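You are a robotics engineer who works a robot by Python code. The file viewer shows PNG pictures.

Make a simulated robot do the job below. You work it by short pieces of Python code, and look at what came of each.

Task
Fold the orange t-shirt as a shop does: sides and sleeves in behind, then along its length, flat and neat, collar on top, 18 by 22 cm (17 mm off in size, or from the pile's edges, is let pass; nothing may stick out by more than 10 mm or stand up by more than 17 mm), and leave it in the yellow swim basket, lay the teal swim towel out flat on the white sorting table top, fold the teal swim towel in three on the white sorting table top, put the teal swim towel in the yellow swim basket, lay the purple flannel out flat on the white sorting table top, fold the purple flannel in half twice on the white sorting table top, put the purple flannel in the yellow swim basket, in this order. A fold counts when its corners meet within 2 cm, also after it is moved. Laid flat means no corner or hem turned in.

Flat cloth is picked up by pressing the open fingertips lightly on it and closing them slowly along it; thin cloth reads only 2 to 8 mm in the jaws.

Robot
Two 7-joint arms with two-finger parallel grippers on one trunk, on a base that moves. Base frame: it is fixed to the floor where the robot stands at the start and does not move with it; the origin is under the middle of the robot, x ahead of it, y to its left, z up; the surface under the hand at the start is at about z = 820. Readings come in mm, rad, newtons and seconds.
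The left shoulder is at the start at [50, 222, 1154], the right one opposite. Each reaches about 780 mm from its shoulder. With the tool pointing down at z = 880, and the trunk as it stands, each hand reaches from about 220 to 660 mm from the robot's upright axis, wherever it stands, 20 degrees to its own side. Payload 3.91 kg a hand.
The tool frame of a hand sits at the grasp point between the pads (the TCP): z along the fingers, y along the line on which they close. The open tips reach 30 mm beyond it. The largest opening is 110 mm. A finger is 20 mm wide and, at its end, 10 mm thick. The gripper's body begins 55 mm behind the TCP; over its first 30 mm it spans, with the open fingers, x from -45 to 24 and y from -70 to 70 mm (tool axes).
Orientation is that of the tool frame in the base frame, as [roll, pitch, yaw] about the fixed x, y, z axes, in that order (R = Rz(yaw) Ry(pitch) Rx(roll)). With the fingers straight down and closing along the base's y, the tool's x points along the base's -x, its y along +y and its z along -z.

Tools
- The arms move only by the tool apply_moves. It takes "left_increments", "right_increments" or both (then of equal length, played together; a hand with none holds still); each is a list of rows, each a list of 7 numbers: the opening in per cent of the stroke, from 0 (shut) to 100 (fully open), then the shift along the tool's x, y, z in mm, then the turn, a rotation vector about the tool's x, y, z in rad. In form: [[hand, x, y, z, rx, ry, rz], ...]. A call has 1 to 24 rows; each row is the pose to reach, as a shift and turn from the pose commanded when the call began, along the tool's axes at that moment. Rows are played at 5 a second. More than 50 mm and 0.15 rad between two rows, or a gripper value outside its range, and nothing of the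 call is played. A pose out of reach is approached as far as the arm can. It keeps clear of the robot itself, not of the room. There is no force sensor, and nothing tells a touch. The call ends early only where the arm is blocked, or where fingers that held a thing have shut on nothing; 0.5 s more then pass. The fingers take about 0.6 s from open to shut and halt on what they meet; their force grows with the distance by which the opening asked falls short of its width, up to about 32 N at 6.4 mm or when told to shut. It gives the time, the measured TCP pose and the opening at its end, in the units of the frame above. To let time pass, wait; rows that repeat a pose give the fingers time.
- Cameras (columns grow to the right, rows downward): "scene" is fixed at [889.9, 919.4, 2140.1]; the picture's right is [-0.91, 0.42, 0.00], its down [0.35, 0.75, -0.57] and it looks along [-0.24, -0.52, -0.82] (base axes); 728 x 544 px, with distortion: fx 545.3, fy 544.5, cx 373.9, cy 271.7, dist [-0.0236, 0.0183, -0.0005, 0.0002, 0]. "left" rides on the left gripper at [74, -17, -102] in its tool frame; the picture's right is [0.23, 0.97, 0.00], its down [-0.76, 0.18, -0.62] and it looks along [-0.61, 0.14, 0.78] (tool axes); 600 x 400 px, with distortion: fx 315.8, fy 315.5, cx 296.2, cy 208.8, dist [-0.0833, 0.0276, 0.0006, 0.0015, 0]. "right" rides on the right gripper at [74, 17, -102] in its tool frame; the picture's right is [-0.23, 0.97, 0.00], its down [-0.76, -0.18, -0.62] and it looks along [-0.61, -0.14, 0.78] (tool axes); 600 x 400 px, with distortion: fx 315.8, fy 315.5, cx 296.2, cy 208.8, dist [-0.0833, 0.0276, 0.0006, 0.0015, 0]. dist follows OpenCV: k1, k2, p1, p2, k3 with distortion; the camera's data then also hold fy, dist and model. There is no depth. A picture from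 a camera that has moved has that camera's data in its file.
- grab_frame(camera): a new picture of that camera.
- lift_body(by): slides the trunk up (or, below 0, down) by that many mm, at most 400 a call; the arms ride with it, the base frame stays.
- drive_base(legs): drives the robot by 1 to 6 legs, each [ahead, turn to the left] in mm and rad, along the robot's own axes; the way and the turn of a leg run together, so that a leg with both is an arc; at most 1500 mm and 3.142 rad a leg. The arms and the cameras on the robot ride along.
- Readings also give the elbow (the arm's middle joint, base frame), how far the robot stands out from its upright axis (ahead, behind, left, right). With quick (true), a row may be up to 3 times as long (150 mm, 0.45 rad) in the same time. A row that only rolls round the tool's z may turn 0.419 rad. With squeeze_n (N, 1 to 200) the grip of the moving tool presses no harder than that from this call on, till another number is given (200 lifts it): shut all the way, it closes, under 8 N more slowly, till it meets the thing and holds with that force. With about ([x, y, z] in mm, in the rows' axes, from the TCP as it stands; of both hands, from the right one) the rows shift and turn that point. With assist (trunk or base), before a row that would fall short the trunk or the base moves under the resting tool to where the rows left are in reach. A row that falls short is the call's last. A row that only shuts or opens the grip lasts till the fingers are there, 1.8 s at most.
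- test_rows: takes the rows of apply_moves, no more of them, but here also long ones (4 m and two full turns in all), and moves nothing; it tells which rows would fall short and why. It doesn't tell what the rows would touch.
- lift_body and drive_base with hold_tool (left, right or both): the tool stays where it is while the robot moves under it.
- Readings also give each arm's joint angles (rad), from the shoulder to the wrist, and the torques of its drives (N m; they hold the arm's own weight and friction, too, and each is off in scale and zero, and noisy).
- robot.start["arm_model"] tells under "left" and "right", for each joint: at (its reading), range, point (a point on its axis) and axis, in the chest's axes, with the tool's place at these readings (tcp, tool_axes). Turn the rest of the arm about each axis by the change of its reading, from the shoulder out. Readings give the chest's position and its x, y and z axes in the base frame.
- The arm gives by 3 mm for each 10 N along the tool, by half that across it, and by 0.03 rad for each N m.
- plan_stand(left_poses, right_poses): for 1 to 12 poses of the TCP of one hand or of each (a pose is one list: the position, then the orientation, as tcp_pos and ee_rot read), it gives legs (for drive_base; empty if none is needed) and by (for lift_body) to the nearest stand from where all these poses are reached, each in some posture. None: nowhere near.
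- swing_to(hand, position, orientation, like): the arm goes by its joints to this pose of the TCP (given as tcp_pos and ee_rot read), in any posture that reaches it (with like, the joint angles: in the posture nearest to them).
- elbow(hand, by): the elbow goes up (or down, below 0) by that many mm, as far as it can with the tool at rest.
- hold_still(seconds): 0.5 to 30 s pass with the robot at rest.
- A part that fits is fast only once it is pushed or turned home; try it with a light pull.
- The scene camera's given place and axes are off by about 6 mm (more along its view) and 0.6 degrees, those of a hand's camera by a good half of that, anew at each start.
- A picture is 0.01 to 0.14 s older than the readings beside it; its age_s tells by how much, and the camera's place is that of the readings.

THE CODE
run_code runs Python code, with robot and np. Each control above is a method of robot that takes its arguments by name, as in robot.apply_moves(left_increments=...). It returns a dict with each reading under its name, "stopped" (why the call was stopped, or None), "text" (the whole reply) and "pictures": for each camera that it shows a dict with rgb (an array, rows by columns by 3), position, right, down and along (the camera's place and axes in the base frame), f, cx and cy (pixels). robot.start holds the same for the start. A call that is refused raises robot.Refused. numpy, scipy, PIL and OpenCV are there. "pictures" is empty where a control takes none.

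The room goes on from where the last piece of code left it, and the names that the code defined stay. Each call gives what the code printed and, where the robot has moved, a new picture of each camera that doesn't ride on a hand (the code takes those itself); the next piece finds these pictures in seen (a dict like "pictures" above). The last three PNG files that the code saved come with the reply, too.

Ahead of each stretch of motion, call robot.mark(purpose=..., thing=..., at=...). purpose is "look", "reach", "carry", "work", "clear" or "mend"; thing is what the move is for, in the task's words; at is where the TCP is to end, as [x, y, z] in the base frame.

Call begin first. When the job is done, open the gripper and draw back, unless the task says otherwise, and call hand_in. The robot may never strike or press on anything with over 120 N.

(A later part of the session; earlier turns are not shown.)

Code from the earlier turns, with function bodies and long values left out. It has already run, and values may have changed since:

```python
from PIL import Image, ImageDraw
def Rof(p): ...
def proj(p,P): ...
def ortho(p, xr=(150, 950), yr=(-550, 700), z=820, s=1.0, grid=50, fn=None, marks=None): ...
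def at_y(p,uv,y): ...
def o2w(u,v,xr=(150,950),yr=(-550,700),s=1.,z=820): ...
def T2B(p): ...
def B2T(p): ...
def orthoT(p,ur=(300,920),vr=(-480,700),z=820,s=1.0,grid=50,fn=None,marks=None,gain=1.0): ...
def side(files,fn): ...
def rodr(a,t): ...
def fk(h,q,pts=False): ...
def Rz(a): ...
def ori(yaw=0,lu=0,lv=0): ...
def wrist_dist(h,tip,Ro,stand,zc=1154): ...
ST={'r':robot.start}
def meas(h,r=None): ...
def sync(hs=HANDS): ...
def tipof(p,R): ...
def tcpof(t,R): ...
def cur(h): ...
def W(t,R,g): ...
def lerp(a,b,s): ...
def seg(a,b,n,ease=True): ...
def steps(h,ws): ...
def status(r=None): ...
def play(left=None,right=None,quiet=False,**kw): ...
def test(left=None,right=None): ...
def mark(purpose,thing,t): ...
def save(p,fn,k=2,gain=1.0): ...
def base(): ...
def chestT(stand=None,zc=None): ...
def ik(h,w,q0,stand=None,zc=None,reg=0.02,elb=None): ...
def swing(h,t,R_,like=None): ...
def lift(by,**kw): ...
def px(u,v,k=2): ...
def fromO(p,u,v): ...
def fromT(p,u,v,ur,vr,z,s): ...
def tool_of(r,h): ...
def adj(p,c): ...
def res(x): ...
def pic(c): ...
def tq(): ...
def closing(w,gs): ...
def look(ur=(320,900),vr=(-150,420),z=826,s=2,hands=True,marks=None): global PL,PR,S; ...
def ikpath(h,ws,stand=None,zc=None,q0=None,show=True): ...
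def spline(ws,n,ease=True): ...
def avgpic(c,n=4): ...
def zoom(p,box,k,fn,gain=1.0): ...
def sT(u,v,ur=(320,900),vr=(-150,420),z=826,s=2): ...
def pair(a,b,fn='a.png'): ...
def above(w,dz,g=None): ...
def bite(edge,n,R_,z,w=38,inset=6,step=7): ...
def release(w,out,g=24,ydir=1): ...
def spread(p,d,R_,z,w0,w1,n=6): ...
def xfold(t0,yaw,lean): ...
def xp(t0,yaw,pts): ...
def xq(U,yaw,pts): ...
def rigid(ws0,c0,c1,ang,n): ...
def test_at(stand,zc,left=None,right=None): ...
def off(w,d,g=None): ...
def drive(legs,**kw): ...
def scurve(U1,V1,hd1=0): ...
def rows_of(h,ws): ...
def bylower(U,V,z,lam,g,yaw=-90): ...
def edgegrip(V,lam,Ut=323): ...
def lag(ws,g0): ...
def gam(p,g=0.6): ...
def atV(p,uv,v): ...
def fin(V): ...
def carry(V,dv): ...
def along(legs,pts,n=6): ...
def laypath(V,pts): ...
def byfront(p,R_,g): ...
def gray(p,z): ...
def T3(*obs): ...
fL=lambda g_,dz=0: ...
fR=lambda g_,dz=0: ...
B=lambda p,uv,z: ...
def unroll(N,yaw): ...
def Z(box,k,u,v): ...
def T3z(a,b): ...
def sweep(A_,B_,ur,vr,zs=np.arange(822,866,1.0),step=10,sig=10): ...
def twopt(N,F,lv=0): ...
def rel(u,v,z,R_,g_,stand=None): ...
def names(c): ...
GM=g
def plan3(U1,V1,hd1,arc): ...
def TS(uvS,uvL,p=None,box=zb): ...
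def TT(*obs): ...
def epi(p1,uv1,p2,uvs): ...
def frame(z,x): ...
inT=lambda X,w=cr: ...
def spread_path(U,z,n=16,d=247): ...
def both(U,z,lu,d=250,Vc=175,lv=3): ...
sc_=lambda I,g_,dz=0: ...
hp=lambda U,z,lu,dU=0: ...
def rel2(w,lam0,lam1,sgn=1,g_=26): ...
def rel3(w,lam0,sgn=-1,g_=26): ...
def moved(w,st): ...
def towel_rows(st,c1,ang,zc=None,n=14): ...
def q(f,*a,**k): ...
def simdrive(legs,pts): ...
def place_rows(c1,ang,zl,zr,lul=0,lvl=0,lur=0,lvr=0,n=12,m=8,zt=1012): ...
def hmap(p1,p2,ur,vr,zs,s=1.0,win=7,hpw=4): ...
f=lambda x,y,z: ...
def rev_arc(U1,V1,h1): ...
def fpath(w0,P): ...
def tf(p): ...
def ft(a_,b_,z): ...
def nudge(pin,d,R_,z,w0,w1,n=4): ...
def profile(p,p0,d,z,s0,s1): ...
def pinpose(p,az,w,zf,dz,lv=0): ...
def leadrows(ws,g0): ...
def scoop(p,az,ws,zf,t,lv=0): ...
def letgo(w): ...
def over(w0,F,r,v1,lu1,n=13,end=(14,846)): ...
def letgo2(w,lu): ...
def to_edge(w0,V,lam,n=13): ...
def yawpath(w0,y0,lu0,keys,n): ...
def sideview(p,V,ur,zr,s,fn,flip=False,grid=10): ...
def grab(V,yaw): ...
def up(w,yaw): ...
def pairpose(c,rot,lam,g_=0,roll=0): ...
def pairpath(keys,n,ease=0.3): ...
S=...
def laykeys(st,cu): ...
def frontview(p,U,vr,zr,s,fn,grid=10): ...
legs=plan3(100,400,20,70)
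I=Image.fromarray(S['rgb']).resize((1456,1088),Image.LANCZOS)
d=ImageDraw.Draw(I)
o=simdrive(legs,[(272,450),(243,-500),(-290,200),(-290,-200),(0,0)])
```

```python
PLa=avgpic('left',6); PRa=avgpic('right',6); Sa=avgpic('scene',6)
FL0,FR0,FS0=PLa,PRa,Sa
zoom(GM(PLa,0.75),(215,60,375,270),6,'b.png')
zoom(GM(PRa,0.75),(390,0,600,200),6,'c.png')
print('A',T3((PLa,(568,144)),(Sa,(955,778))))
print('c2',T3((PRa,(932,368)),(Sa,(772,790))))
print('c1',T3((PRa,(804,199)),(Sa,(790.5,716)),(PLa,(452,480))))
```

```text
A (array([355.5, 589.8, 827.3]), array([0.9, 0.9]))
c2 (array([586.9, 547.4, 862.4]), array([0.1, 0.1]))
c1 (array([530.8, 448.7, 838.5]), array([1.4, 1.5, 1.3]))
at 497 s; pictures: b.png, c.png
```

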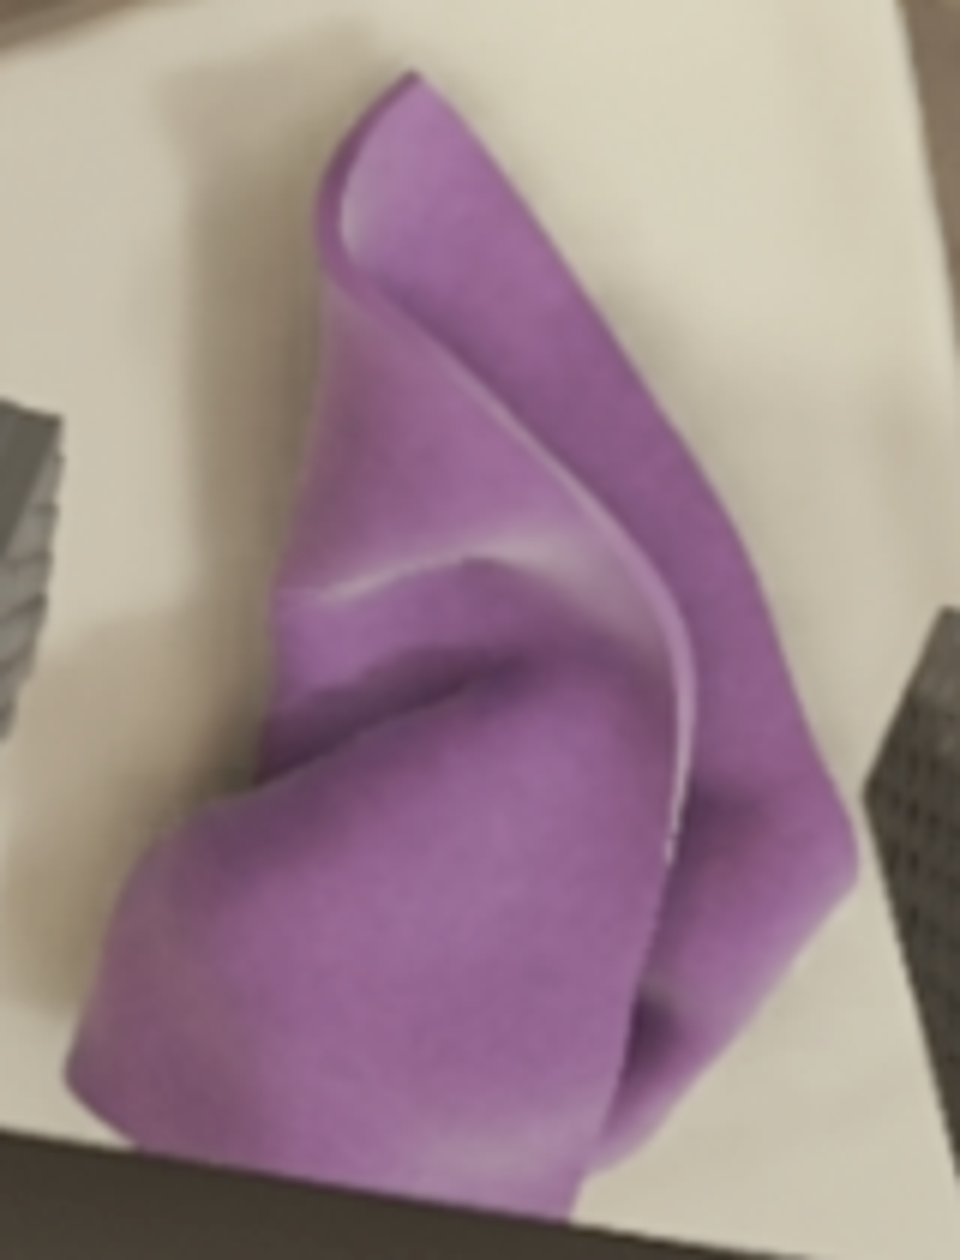

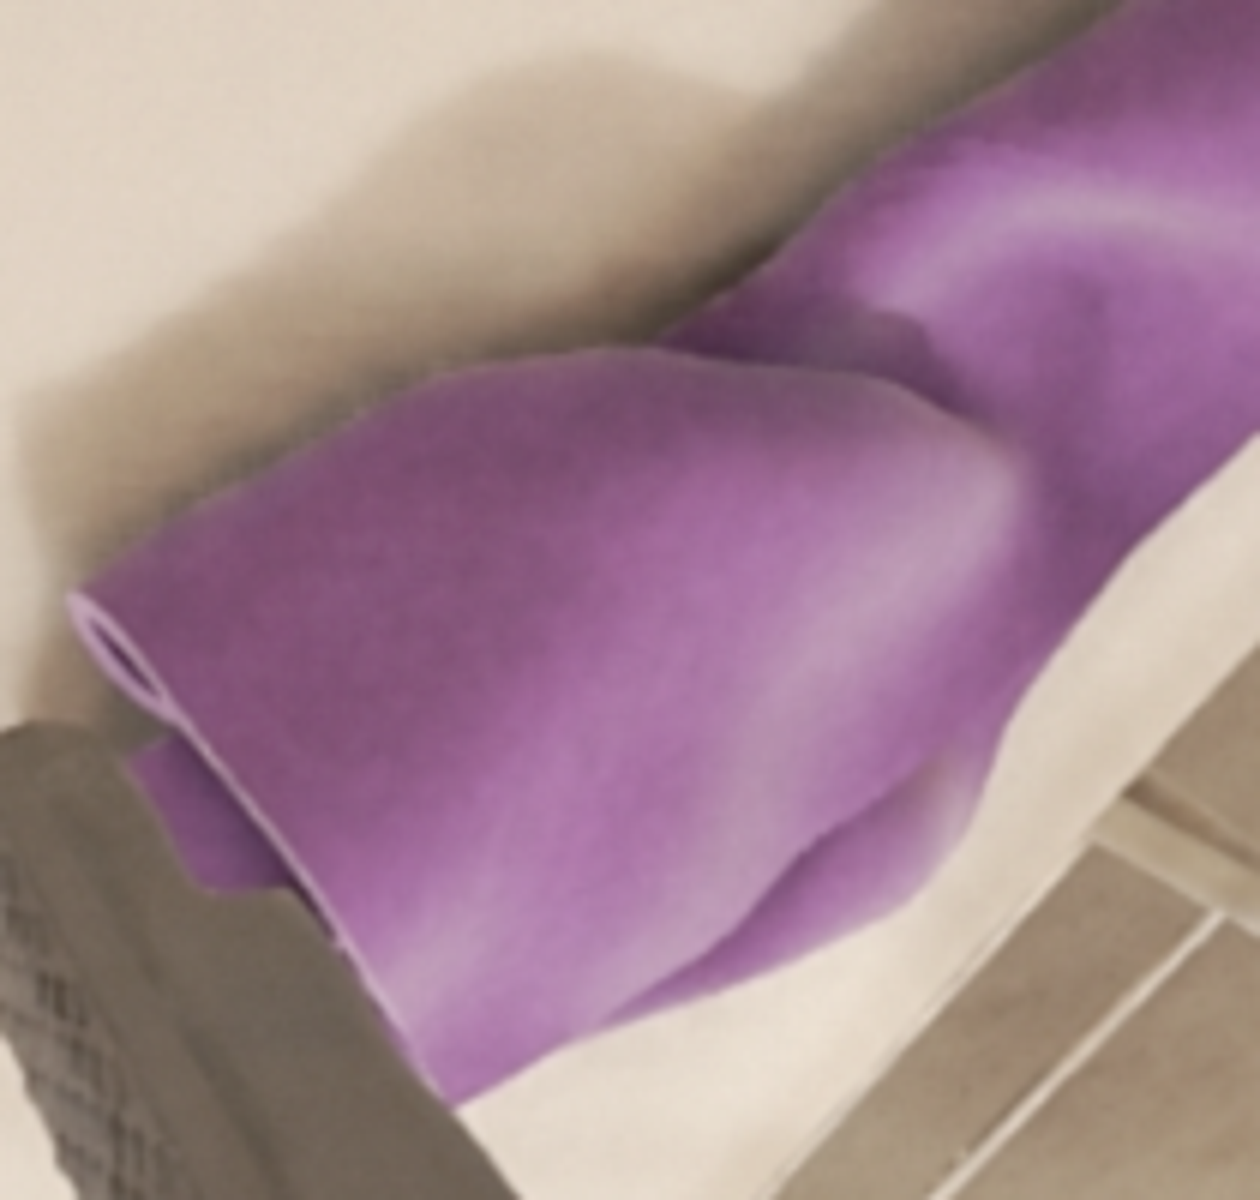

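```python
zl=lambda x,y:(2*(215+x/6),2*(60+y/6))
zs_=lambda x,y:(2*(365+x/10),2*(345+y/10))
poly=[zs_(*p) for p in [(1125,440),(1095,400),(1068,368),(1050,365),(1030,378),(950,470),(860,550),(770,605),(640,607),(580,592),(480,562),(215,500)]]
for p in [(412,76),(375,112),(345,155),(330,205),(335,255),(360,290),(420,342),(500,415),(580,490),(650,575),(682,650),(684,750),(665,870),(635,1020),(605,1130)]:
    print(p,epi(PLa,zl(*p),Sa,poly))
zoom(GM(Sa,0.8),(450,370,490,410),24,'a.png')
zoom(GM(PLa,0.75),(255,62,315,132),14,'b.png')
print([B(PLa,zl(*p),824) for p in [(412,76),(480,160),(560,270),(650,400),(740,530),(820,770)]])
```

```text
(412, 76) (array([355.7, 589.7, 827.8]), array([0.6, 0.6]))
(375, 112) (array([358.3, 583.2, 830.4]), array([0., 0.]))
(345, 155) (array([361.9, 577.3, 835.5]), array([0.1, 0.1]))
(330, 205) (array([366.3, 573.6, 843.6]), array([0., 0.]))
(335, 255) (array([372. , 572.8, 850.2]), array([0., 0.]))
(360, 290) (array([374.9, 576.5, 860.5]), array([0., 0.]))
(420, 342) (array([377.9, 585.7, 880.6]), array([0., 0.]))
(500, 415) (array([404.9, 589.4, 851.1]), array([0., 0.]))
(580, 490) (array([388. , 604.9, 919.4]), array([0., 0.]))
(650, 575) (array([393. , 611.7, 936.5]), array([0., 0.]))
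(682, 650) (array([428.8, 610.2, 897. ]), array([0., 0.]))
(684, 750) (array([403.9, 611.4, 958.7]), array([0., 0.]))
(665, 870) (array([505.9, 592.1, 848.9]), array([0.2, 0.2]))
(635, 1020) (array([534.1, 577.7, 858.4]), array([0.3, 0.3]))
(605, 1130) (array([557.6, 565.2, 863.3]), array([0.1, 0.1]))
[array([356.4, 589.8, 824. ]), array([372.5, 596.1, 824. ]), array([394.4, 603.5, 824. ]), array([421.9, 612.2, 824. ]), array([451.8, 621.7, 824. ]), array([509.8, 625.2, 824. ])]
at 497 s; pictures: a.png, b.png
```

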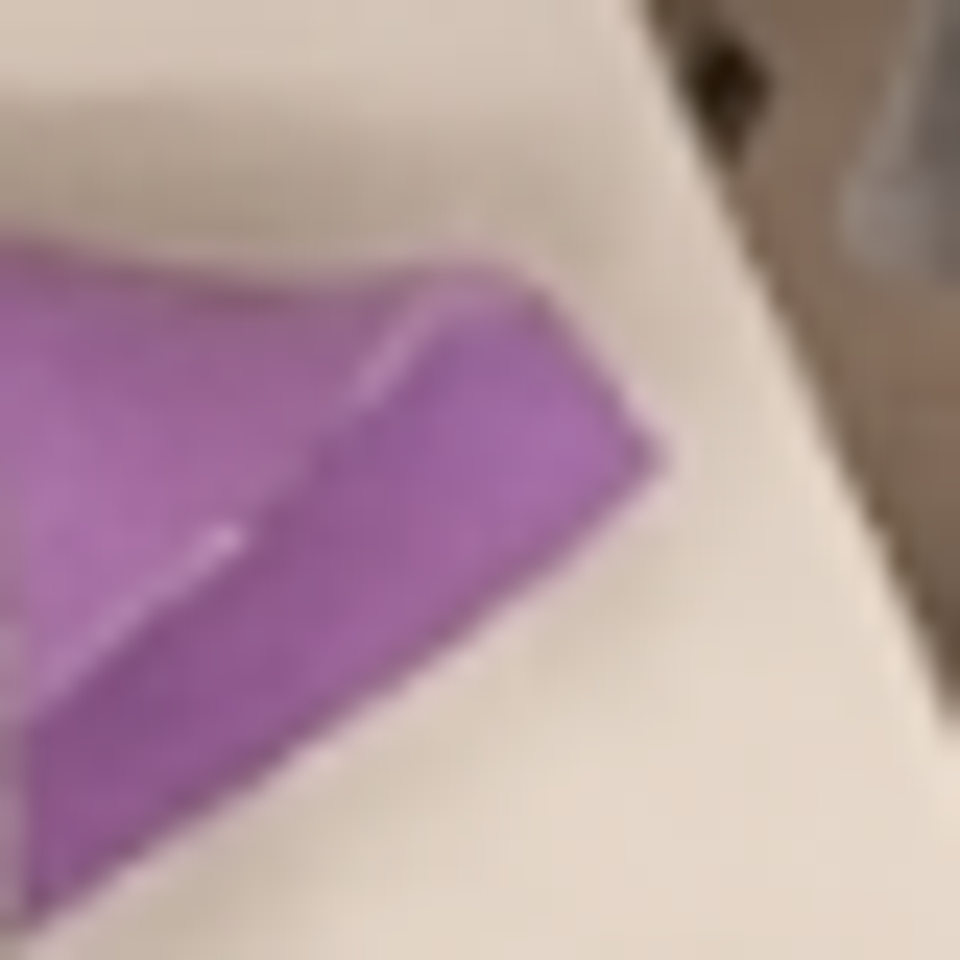

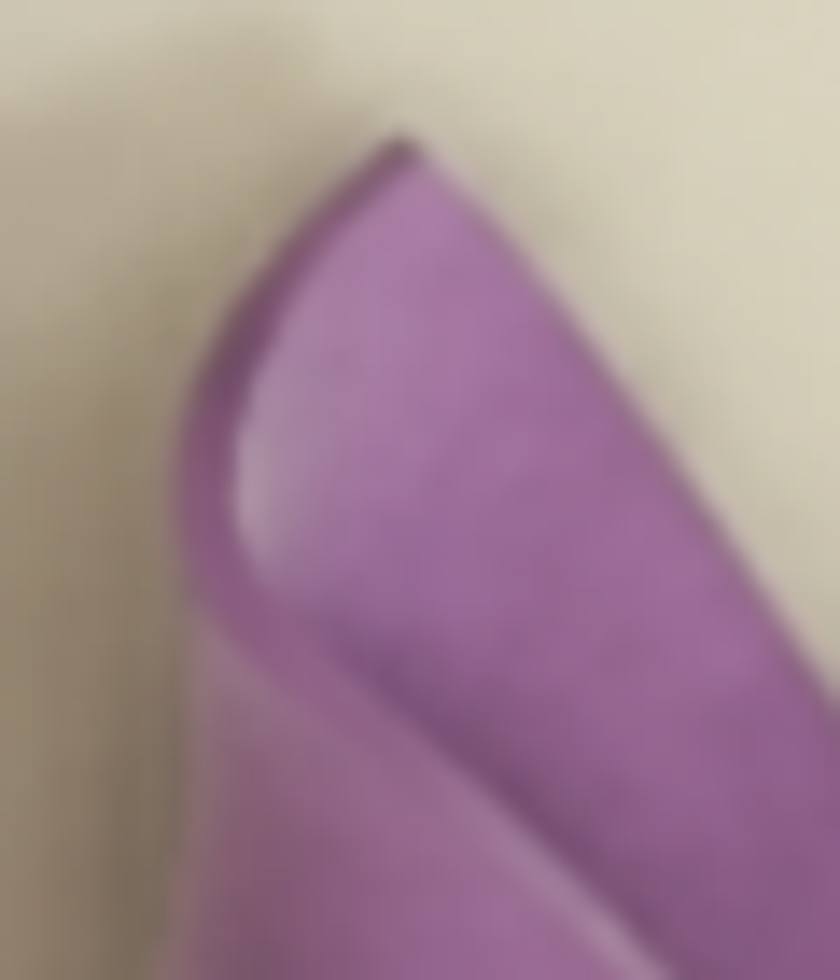

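```python
st2=(-118,354,0)
RA=Rz(np.radians(-5))@ori(0,-50)
gA=np.array([378,574,835.]); zA=RA[:,2]
w0=rel(302,113,1005,ori(-50),70,stand=st2)
ws=spline([w0,W(gA-zA*110+[0,-15,10],lerp(w0,W(gA,RA,0),0.7)[1],40),W(gA-zA*45,RA,30)],14)+[W(gA-zA*20,RA,30),W(gA,RA,30)]
r=test_at(st2,1200,ws,None)
up=spline([ws[-1],W([370,570,900],ori(-15,-40),0),W([320,500,1050],ori(-55,-20),0),W([265,440,1170],ori(-90,0,10),0)],16)
r=test_at(st2,1200,ws[::2]+up,None)
```

```text
every row is in reach
every row is in reach
at 497 s; pictures: scene
```

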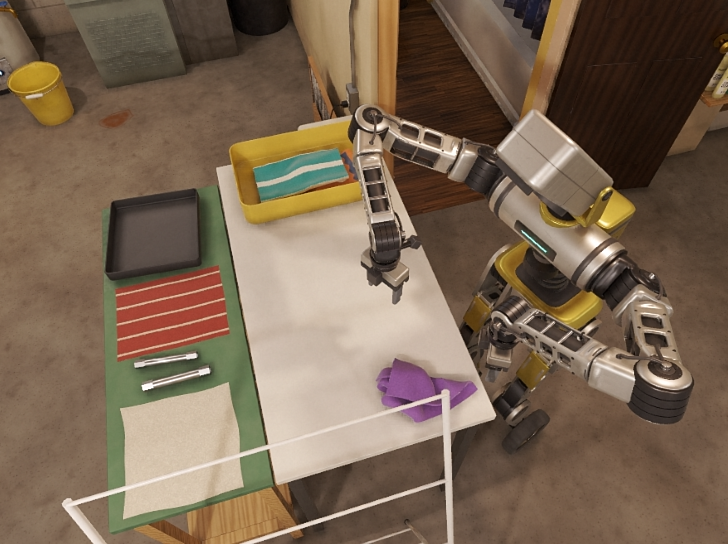

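```python
mark('reach','purple flannel',gA)
r=drive([[-230,np.radians(-base()[2])]])
w0=cur('left')
ws=spline([w0,W(gA-zA*110+[0,-15,10],lerp(w0,W(gA,RA,0),0.7)[1],42),W(gA-zA*45,RA,32)],11)
print(steps('left',ws))
r=test(ws,None)
if 'every row' in r['text'] and steps('left',ws)[1]<0.15:
    r=play(ws,None)
    look(ur=(320,640),vr=(410,680),z=835,s=3)
    save(S,'a.png')
```

```text
base [-1.164e+02  3.604e+02 -1.000e-01] None
(np.float64(26.48997259132518), 0.13161761517562087)
every row is in reach
left tip [342.6 576.6 863.6] err [-1.  -0.4 -0.3] rot err 0.006 w 33.7 q [ 1.34  1.03 -2.09  2.17 -0.   -1.01  1.78] elbow [  96.  827. 1152.]
right tip [ 262.2  169.9 1004.7] err [-0.3 -0.  -0.2] rot err 0.002 w 68.5 q [ 2.03  0.86 -2.02  2.08 -1.36  1.35 -2.18] elbow [ 124.  -76. 1284.]
t 502.1 chest [-116.  359. 1200.] stopped None
at 502 s; pictures: scene, b.png, c.png, a.png
```

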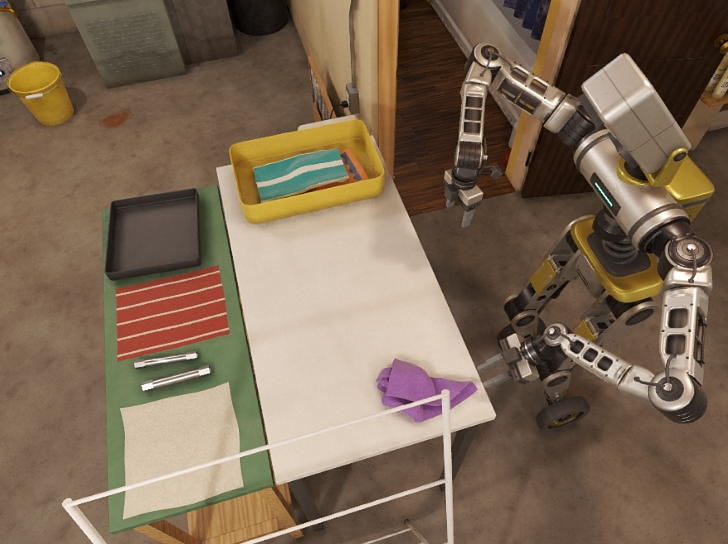

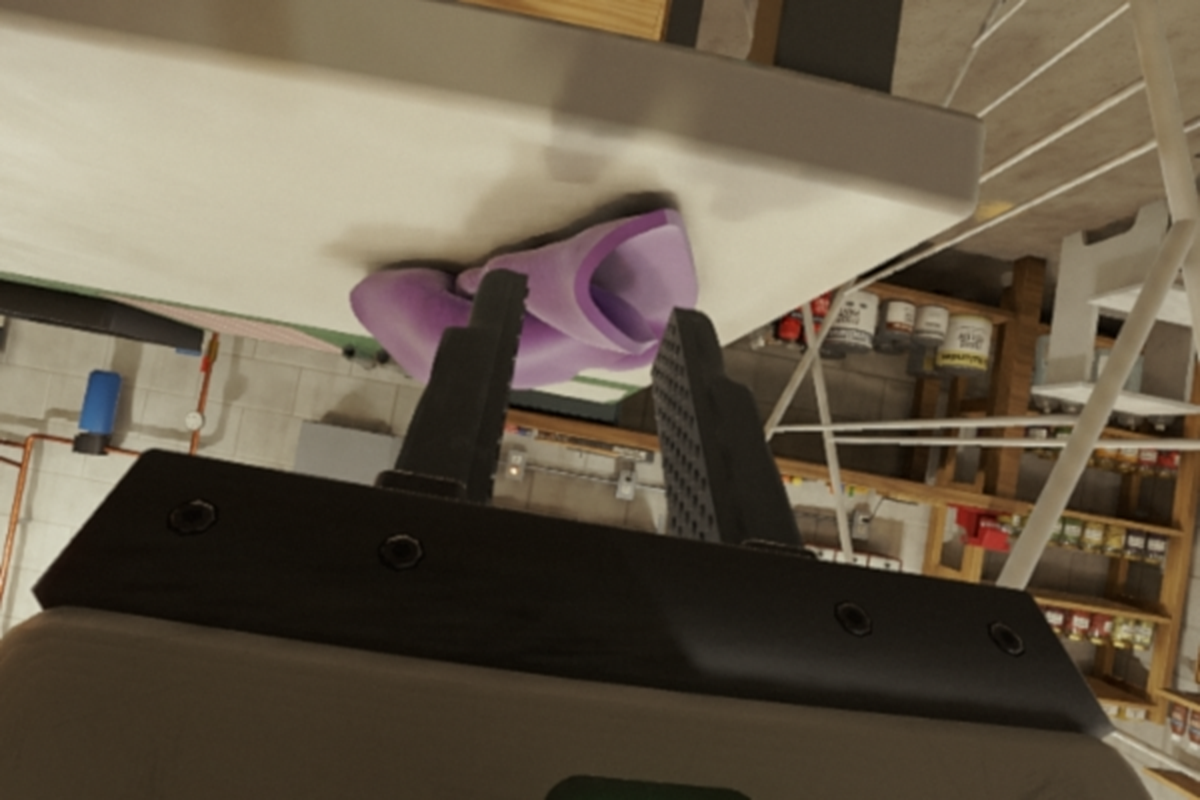

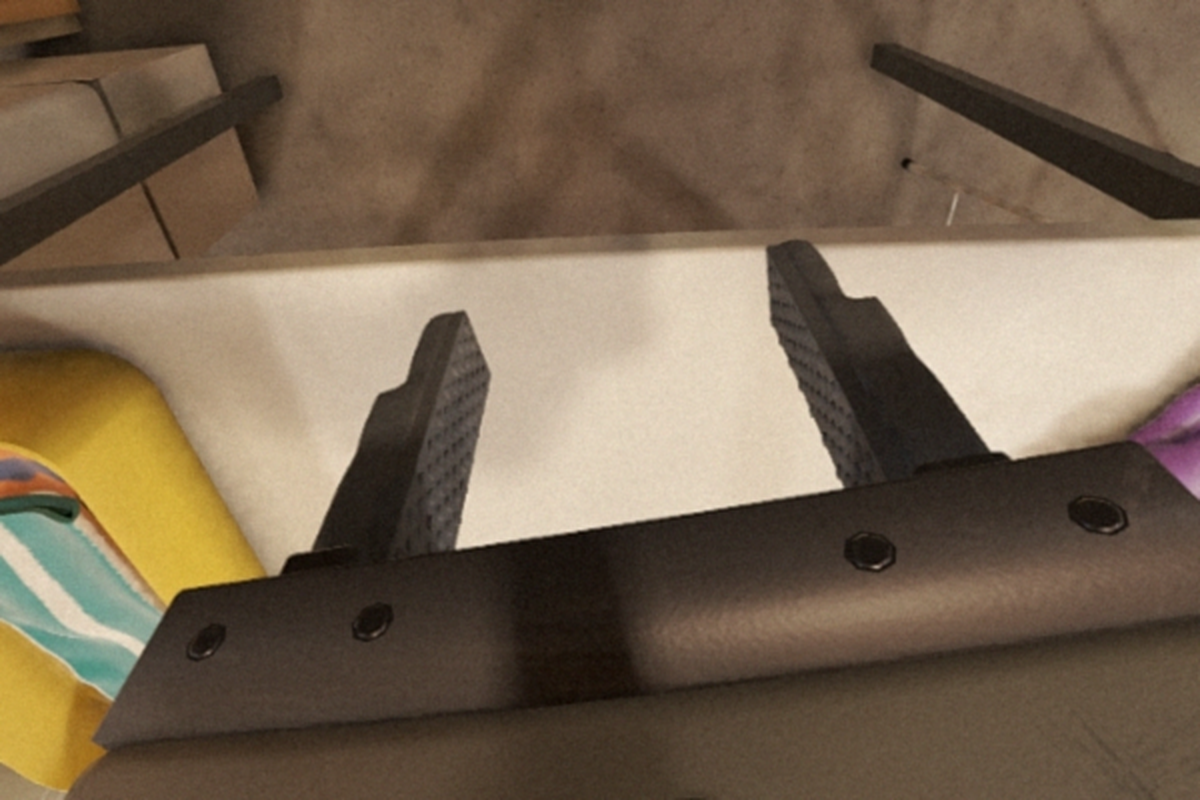

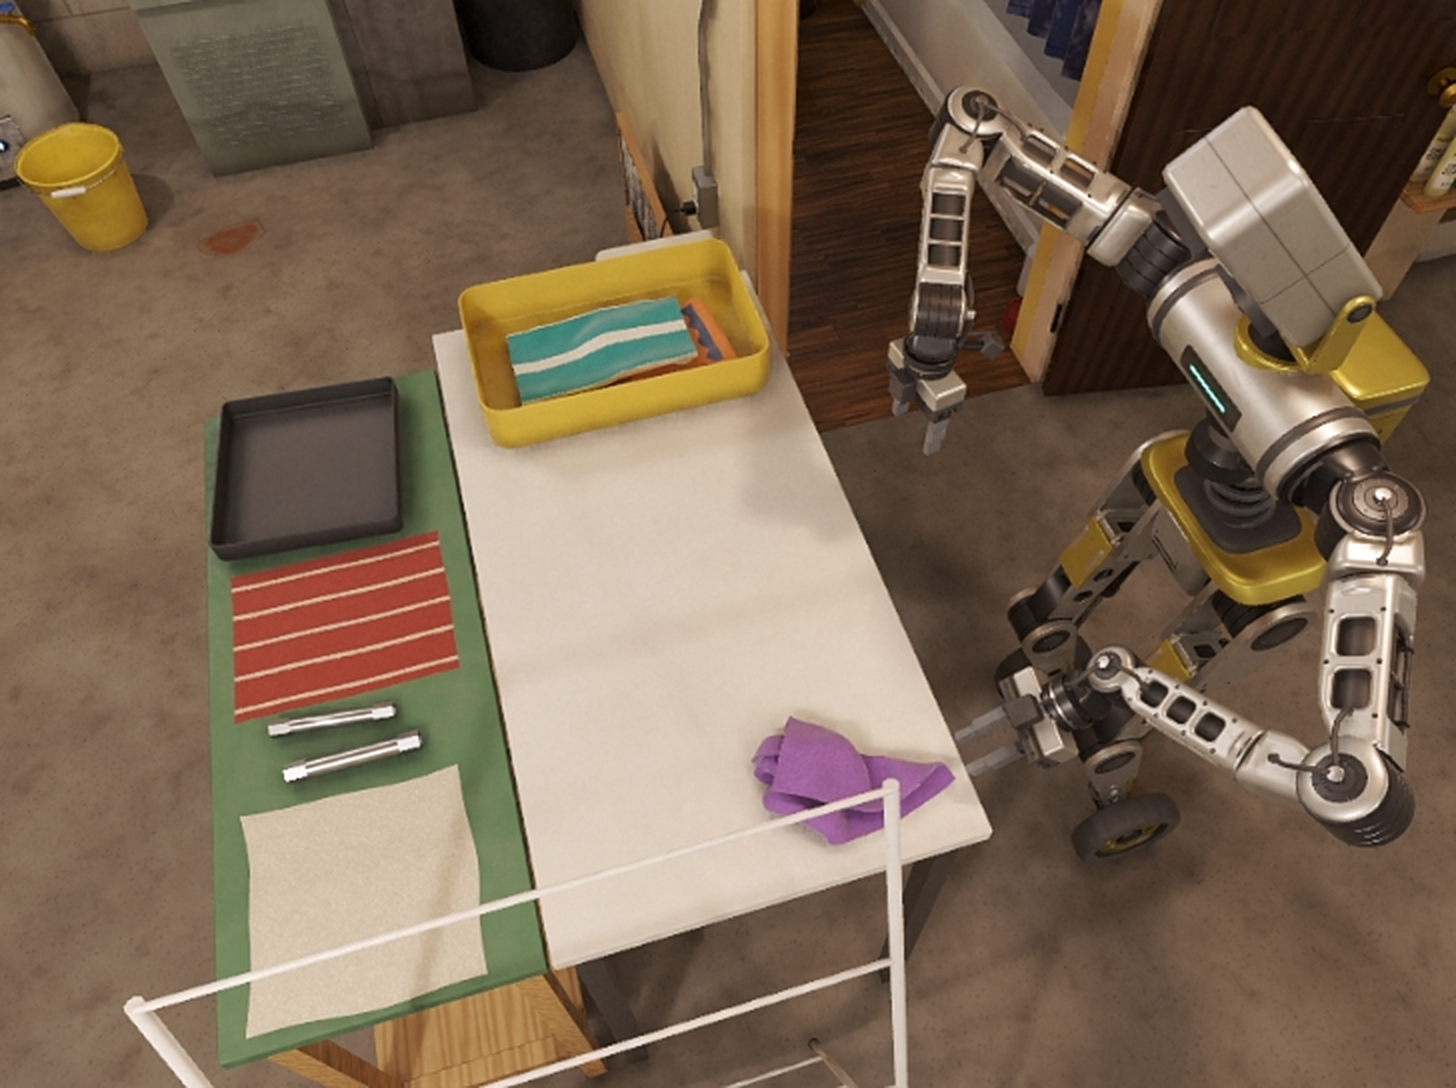

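```python
FL1=avgpic('left',5)
poly=[(670,213),(648,217),(622,229),(598,249),(584,275),(582,298),(590,318),(610,337),(635,349),(655,347)]
for p in [(412,76),(375,112),(345,155),(330,205),(335,255),(360,290),(420,342),(500,415)]:
    print(p,epi(FL0,zl(*p),FL1,poly))
frontview(GM(FL1,0.7),370,(530,630),(810,880),8,'a.png',grid=5)
frontview(GM(FL1,0.7),390,(530,630),(810,880),8,'b.png',grid=5)
```

```text
(412, 76) (array([355.4, 590.3, 828.1]), array([0., 0.]))
(375, 112) (array([358.2, 583.3, 831.1]), array([0., 0.]))
(345, 155) (array([361.8, 577.2, 835.9]), array([0., 0.]))
(330, 205) (array([366.8, 573.3, 842. ]), array([0., 0.]))
(335, 255) (array([372.5, 572.6, 848.6]), array([0., 0.]))
(360, 290) (array([382. , 572.7, 839.9]), array([0., 0.]))
(420, 342) (array([398.9, 576.9, 825.5]), array([0., 0.]))
(500, 415) (array([422.8, 584.2, 809.9]), array([0.1, 0.1]))
at 502 s; pictures: a.png, b.png
```

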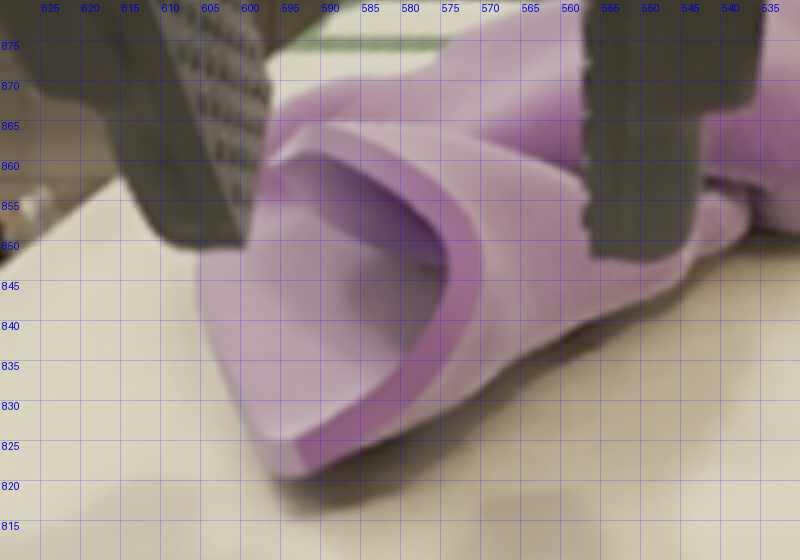

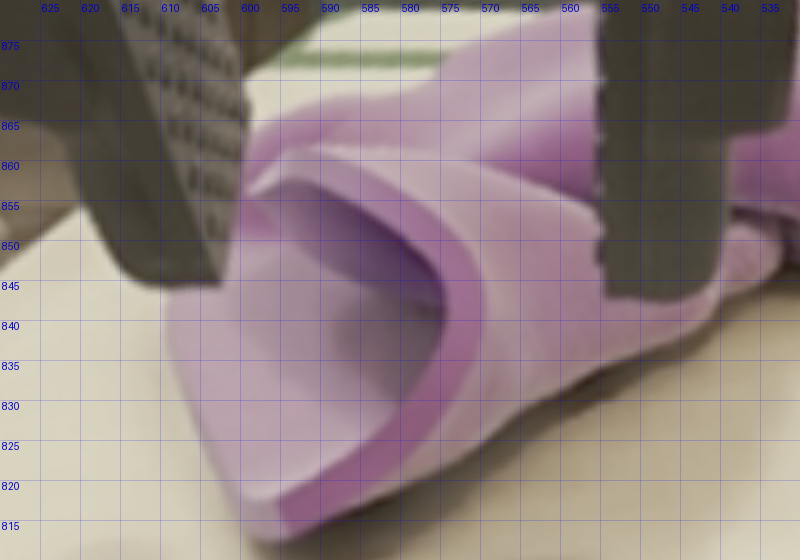

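```python
RA=Rz(np.radians(-5))@ori(0,-55); zA=RA[:,2]; gA=np.array([382.5,574,834.6])
w0=cur('left')
ws=[W(gA-zA*32+[0,0,1],lerp(w0,W(gA,RA,0),0.6)[1],32),W(gA-zA*15,RA,32),W(gA-zA*3,RA,30),W(gA,RA,20),W(gA+[0,0,0.6],RA,9),W(gA+[0,0,1.5],RA,0),W(gA+[0,0,3],RA,0)]
print(steps('left',ws))
mark('reach','purple flannel',gA)
r=play(ws,None)
PL=pic('left'); save(GM(PL,0.7),'b.png')
up=spline([cur('left'),W([378,570,905],ori(-14,-48),0),W([340,520,1050],ori(-52,-32),0),W([258,450,1175],ori(-90,-15,0),0)],18)
rp=spline([cur('right'),W([262,190,1003],ori(-45,0,-30),60),W([255,205,1000],ori(-90,0,-68),50)],18)
print(steps('left',up),steps('right',rp))
r=test(up,rp)
```

```text
(np.float64(17.654208250983647), 0.052359877559829696)
left tip [381.8 574.2 836.9] err [-0.7  0.2 -0.7] rot err 0.003 w 3.0 q [ 1.25  0.93 -2.07  1.97 -0.17 -0.95  1.9 ] elbow [ 114.  808. 1130.]
right tip [ 262.2  169.9 1004.7] err [-0.3 -0.  -0.2] rot err 0.002 w 68.5 q [ 2.03  0.86 -2.02  2.08 -1.36  1.35 -2.18] elbow [ 124.  -76. 1285.]
t 513.7 chest [-116.  359. 1200.] stopped None
(np.float64(27.014312425927436), 0.12034645289160456) (np.float64(2.6076786192486536), 0.14569746675341974)
every row is in reach
at 514 s; pictures: scene, b.png
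```

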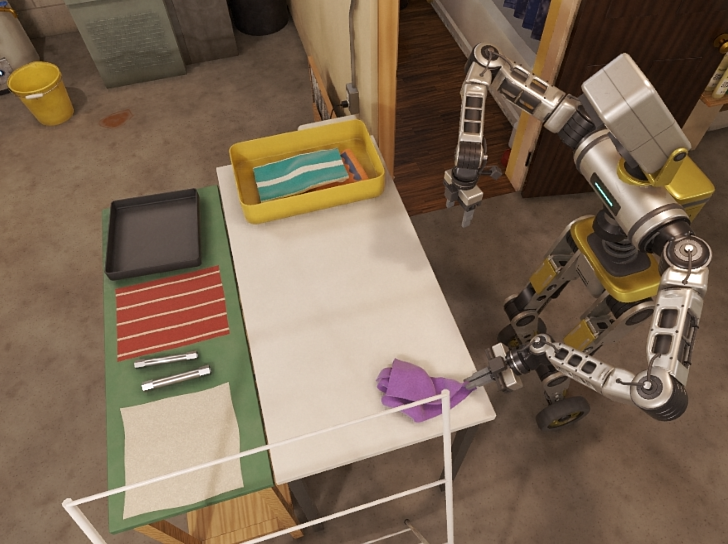

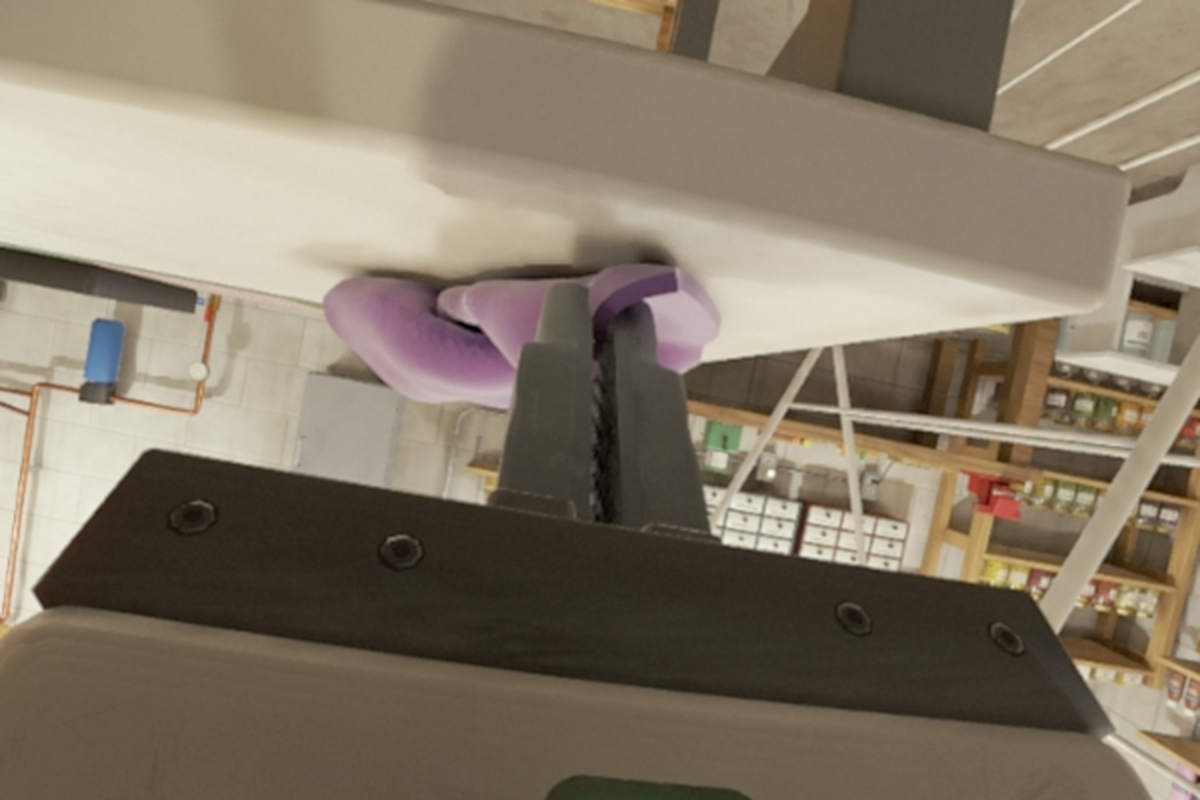

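```python
mark('work','purple flannel',up[-1][0])
r=play(up,rp)
r=robot.hold_still(seconds=1.0); ST['r']=r
look(ur=(320,640),vr=(410,680),z=835,s=3)
save(S,'a.png')
```

```text
left tip [ 258.1  450.  1175. ] err [0.1 0.  0. ] rot err 0.002 w 3.0 q [ 2.33  0.58 -1.74  2.    2.   -1.51 -0.21] elbow [ 125.  729. 1376.]
right tip [255.  205.5 999.8] err [ 0.   0.5 -0.2] rot err 0.005 w 51.4 q [ 1.53  1.3  -1.93  1.92 -0.35  0.85 -1.73] elbow [  29. -145. 1189.]
t 517.8 chest [-116.  359. 1200.] stopped None
at 519 s; pictures: scene, b.png, c.png, a.png
```

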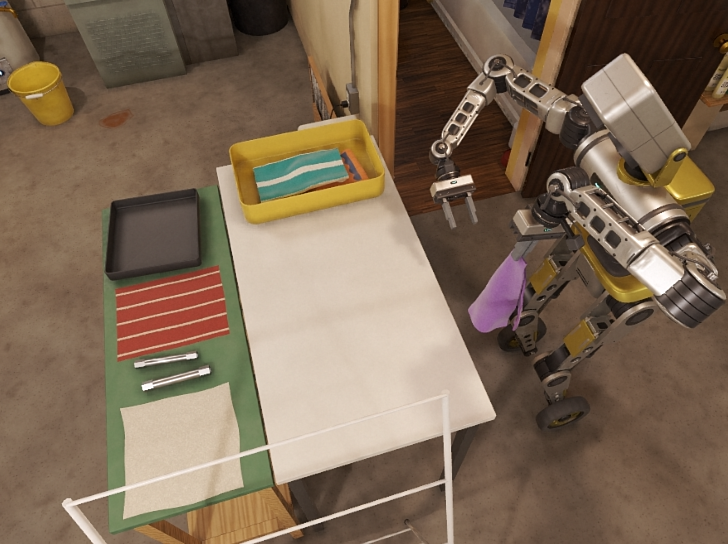

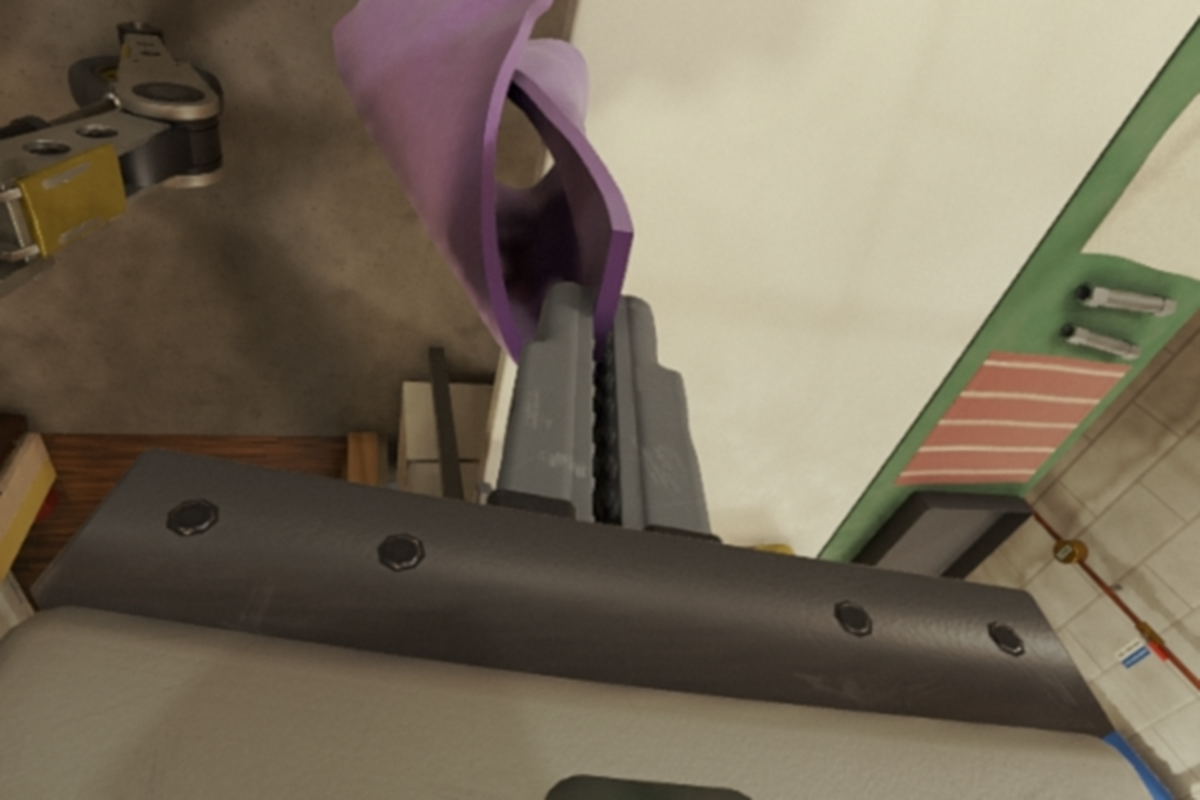

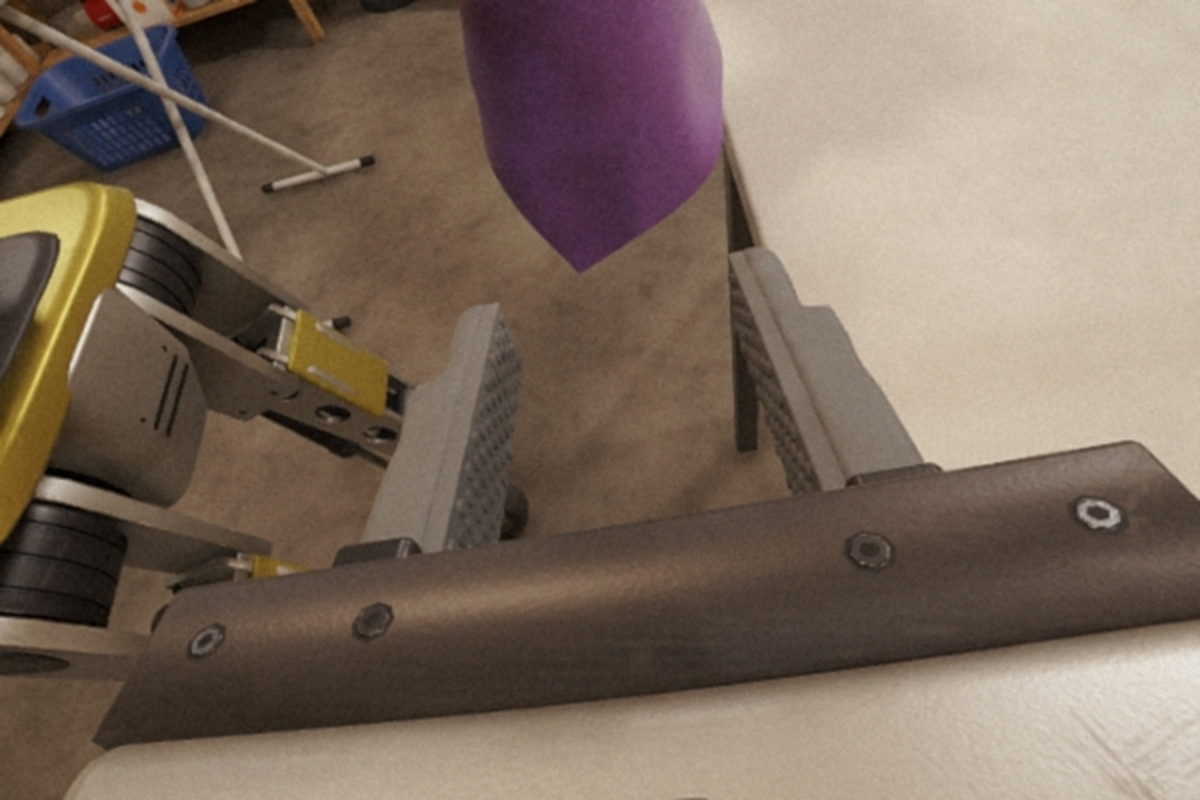

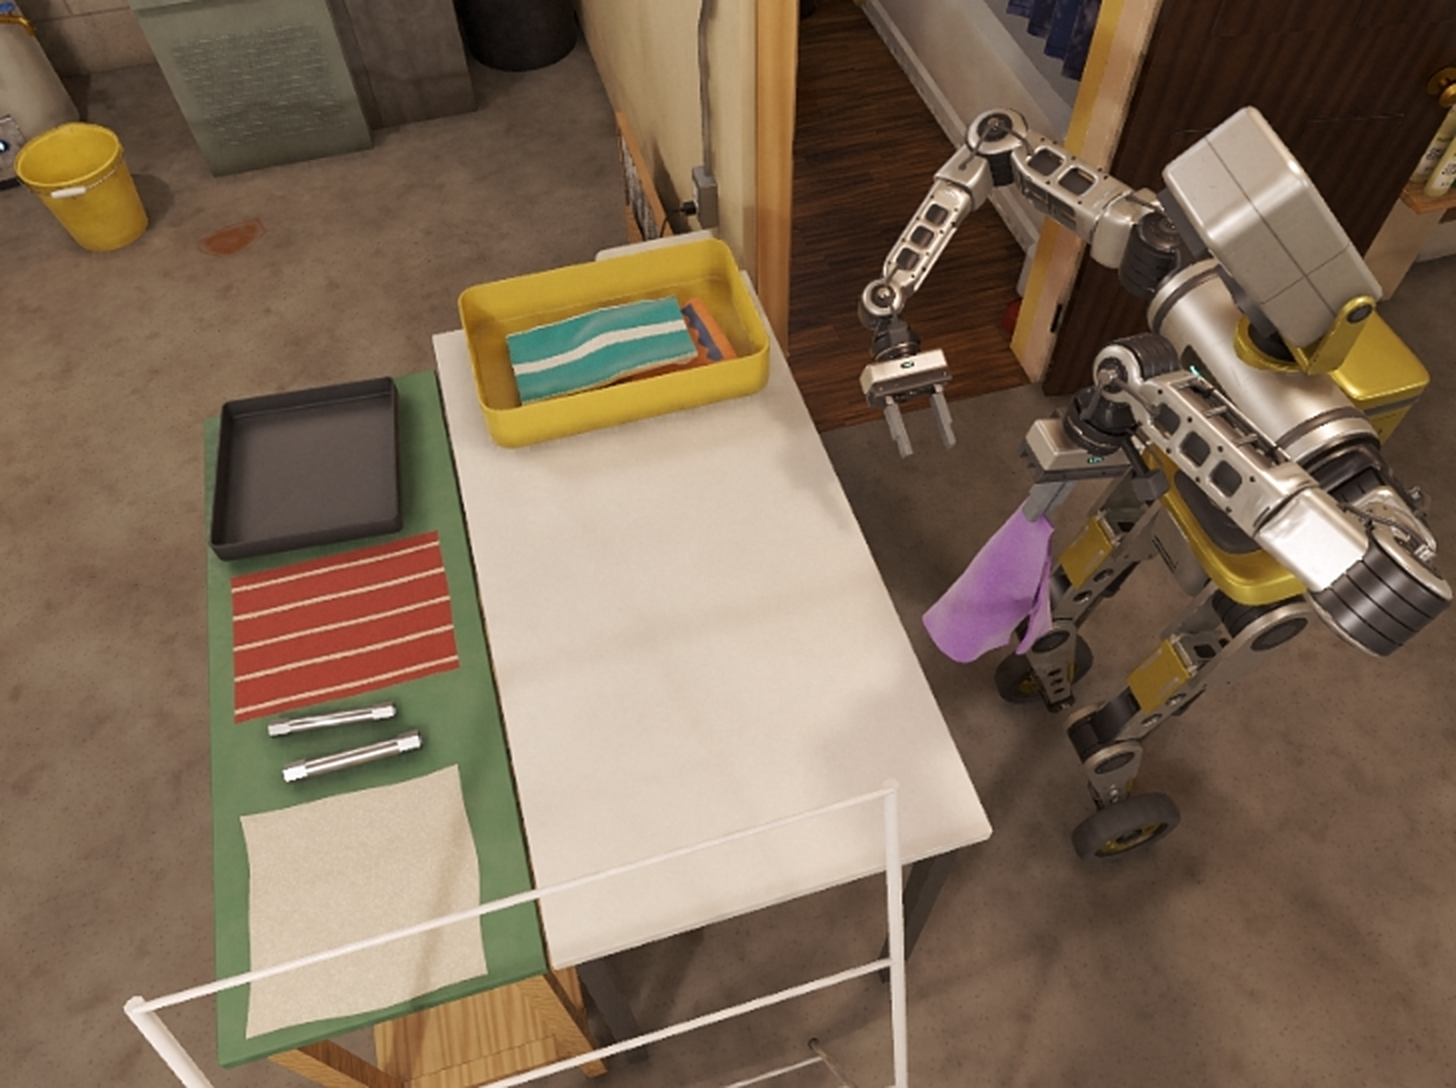

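```python
Sa=avgpic('scene',6); PLa=avgpic('left',4); PRa=avgpic('right',4)
zoom(GM(Sa,0.9),(450,240,550,345),10,'a.png')
zoom(GM(PLa,0.8),(150,0,350,200),5,'b.png')
zoom(GM(PRa,0.7),(200,0,400,150),5,'c.png')
```

```text
at 525 s; pictures: a.png, b.png, c.png
```

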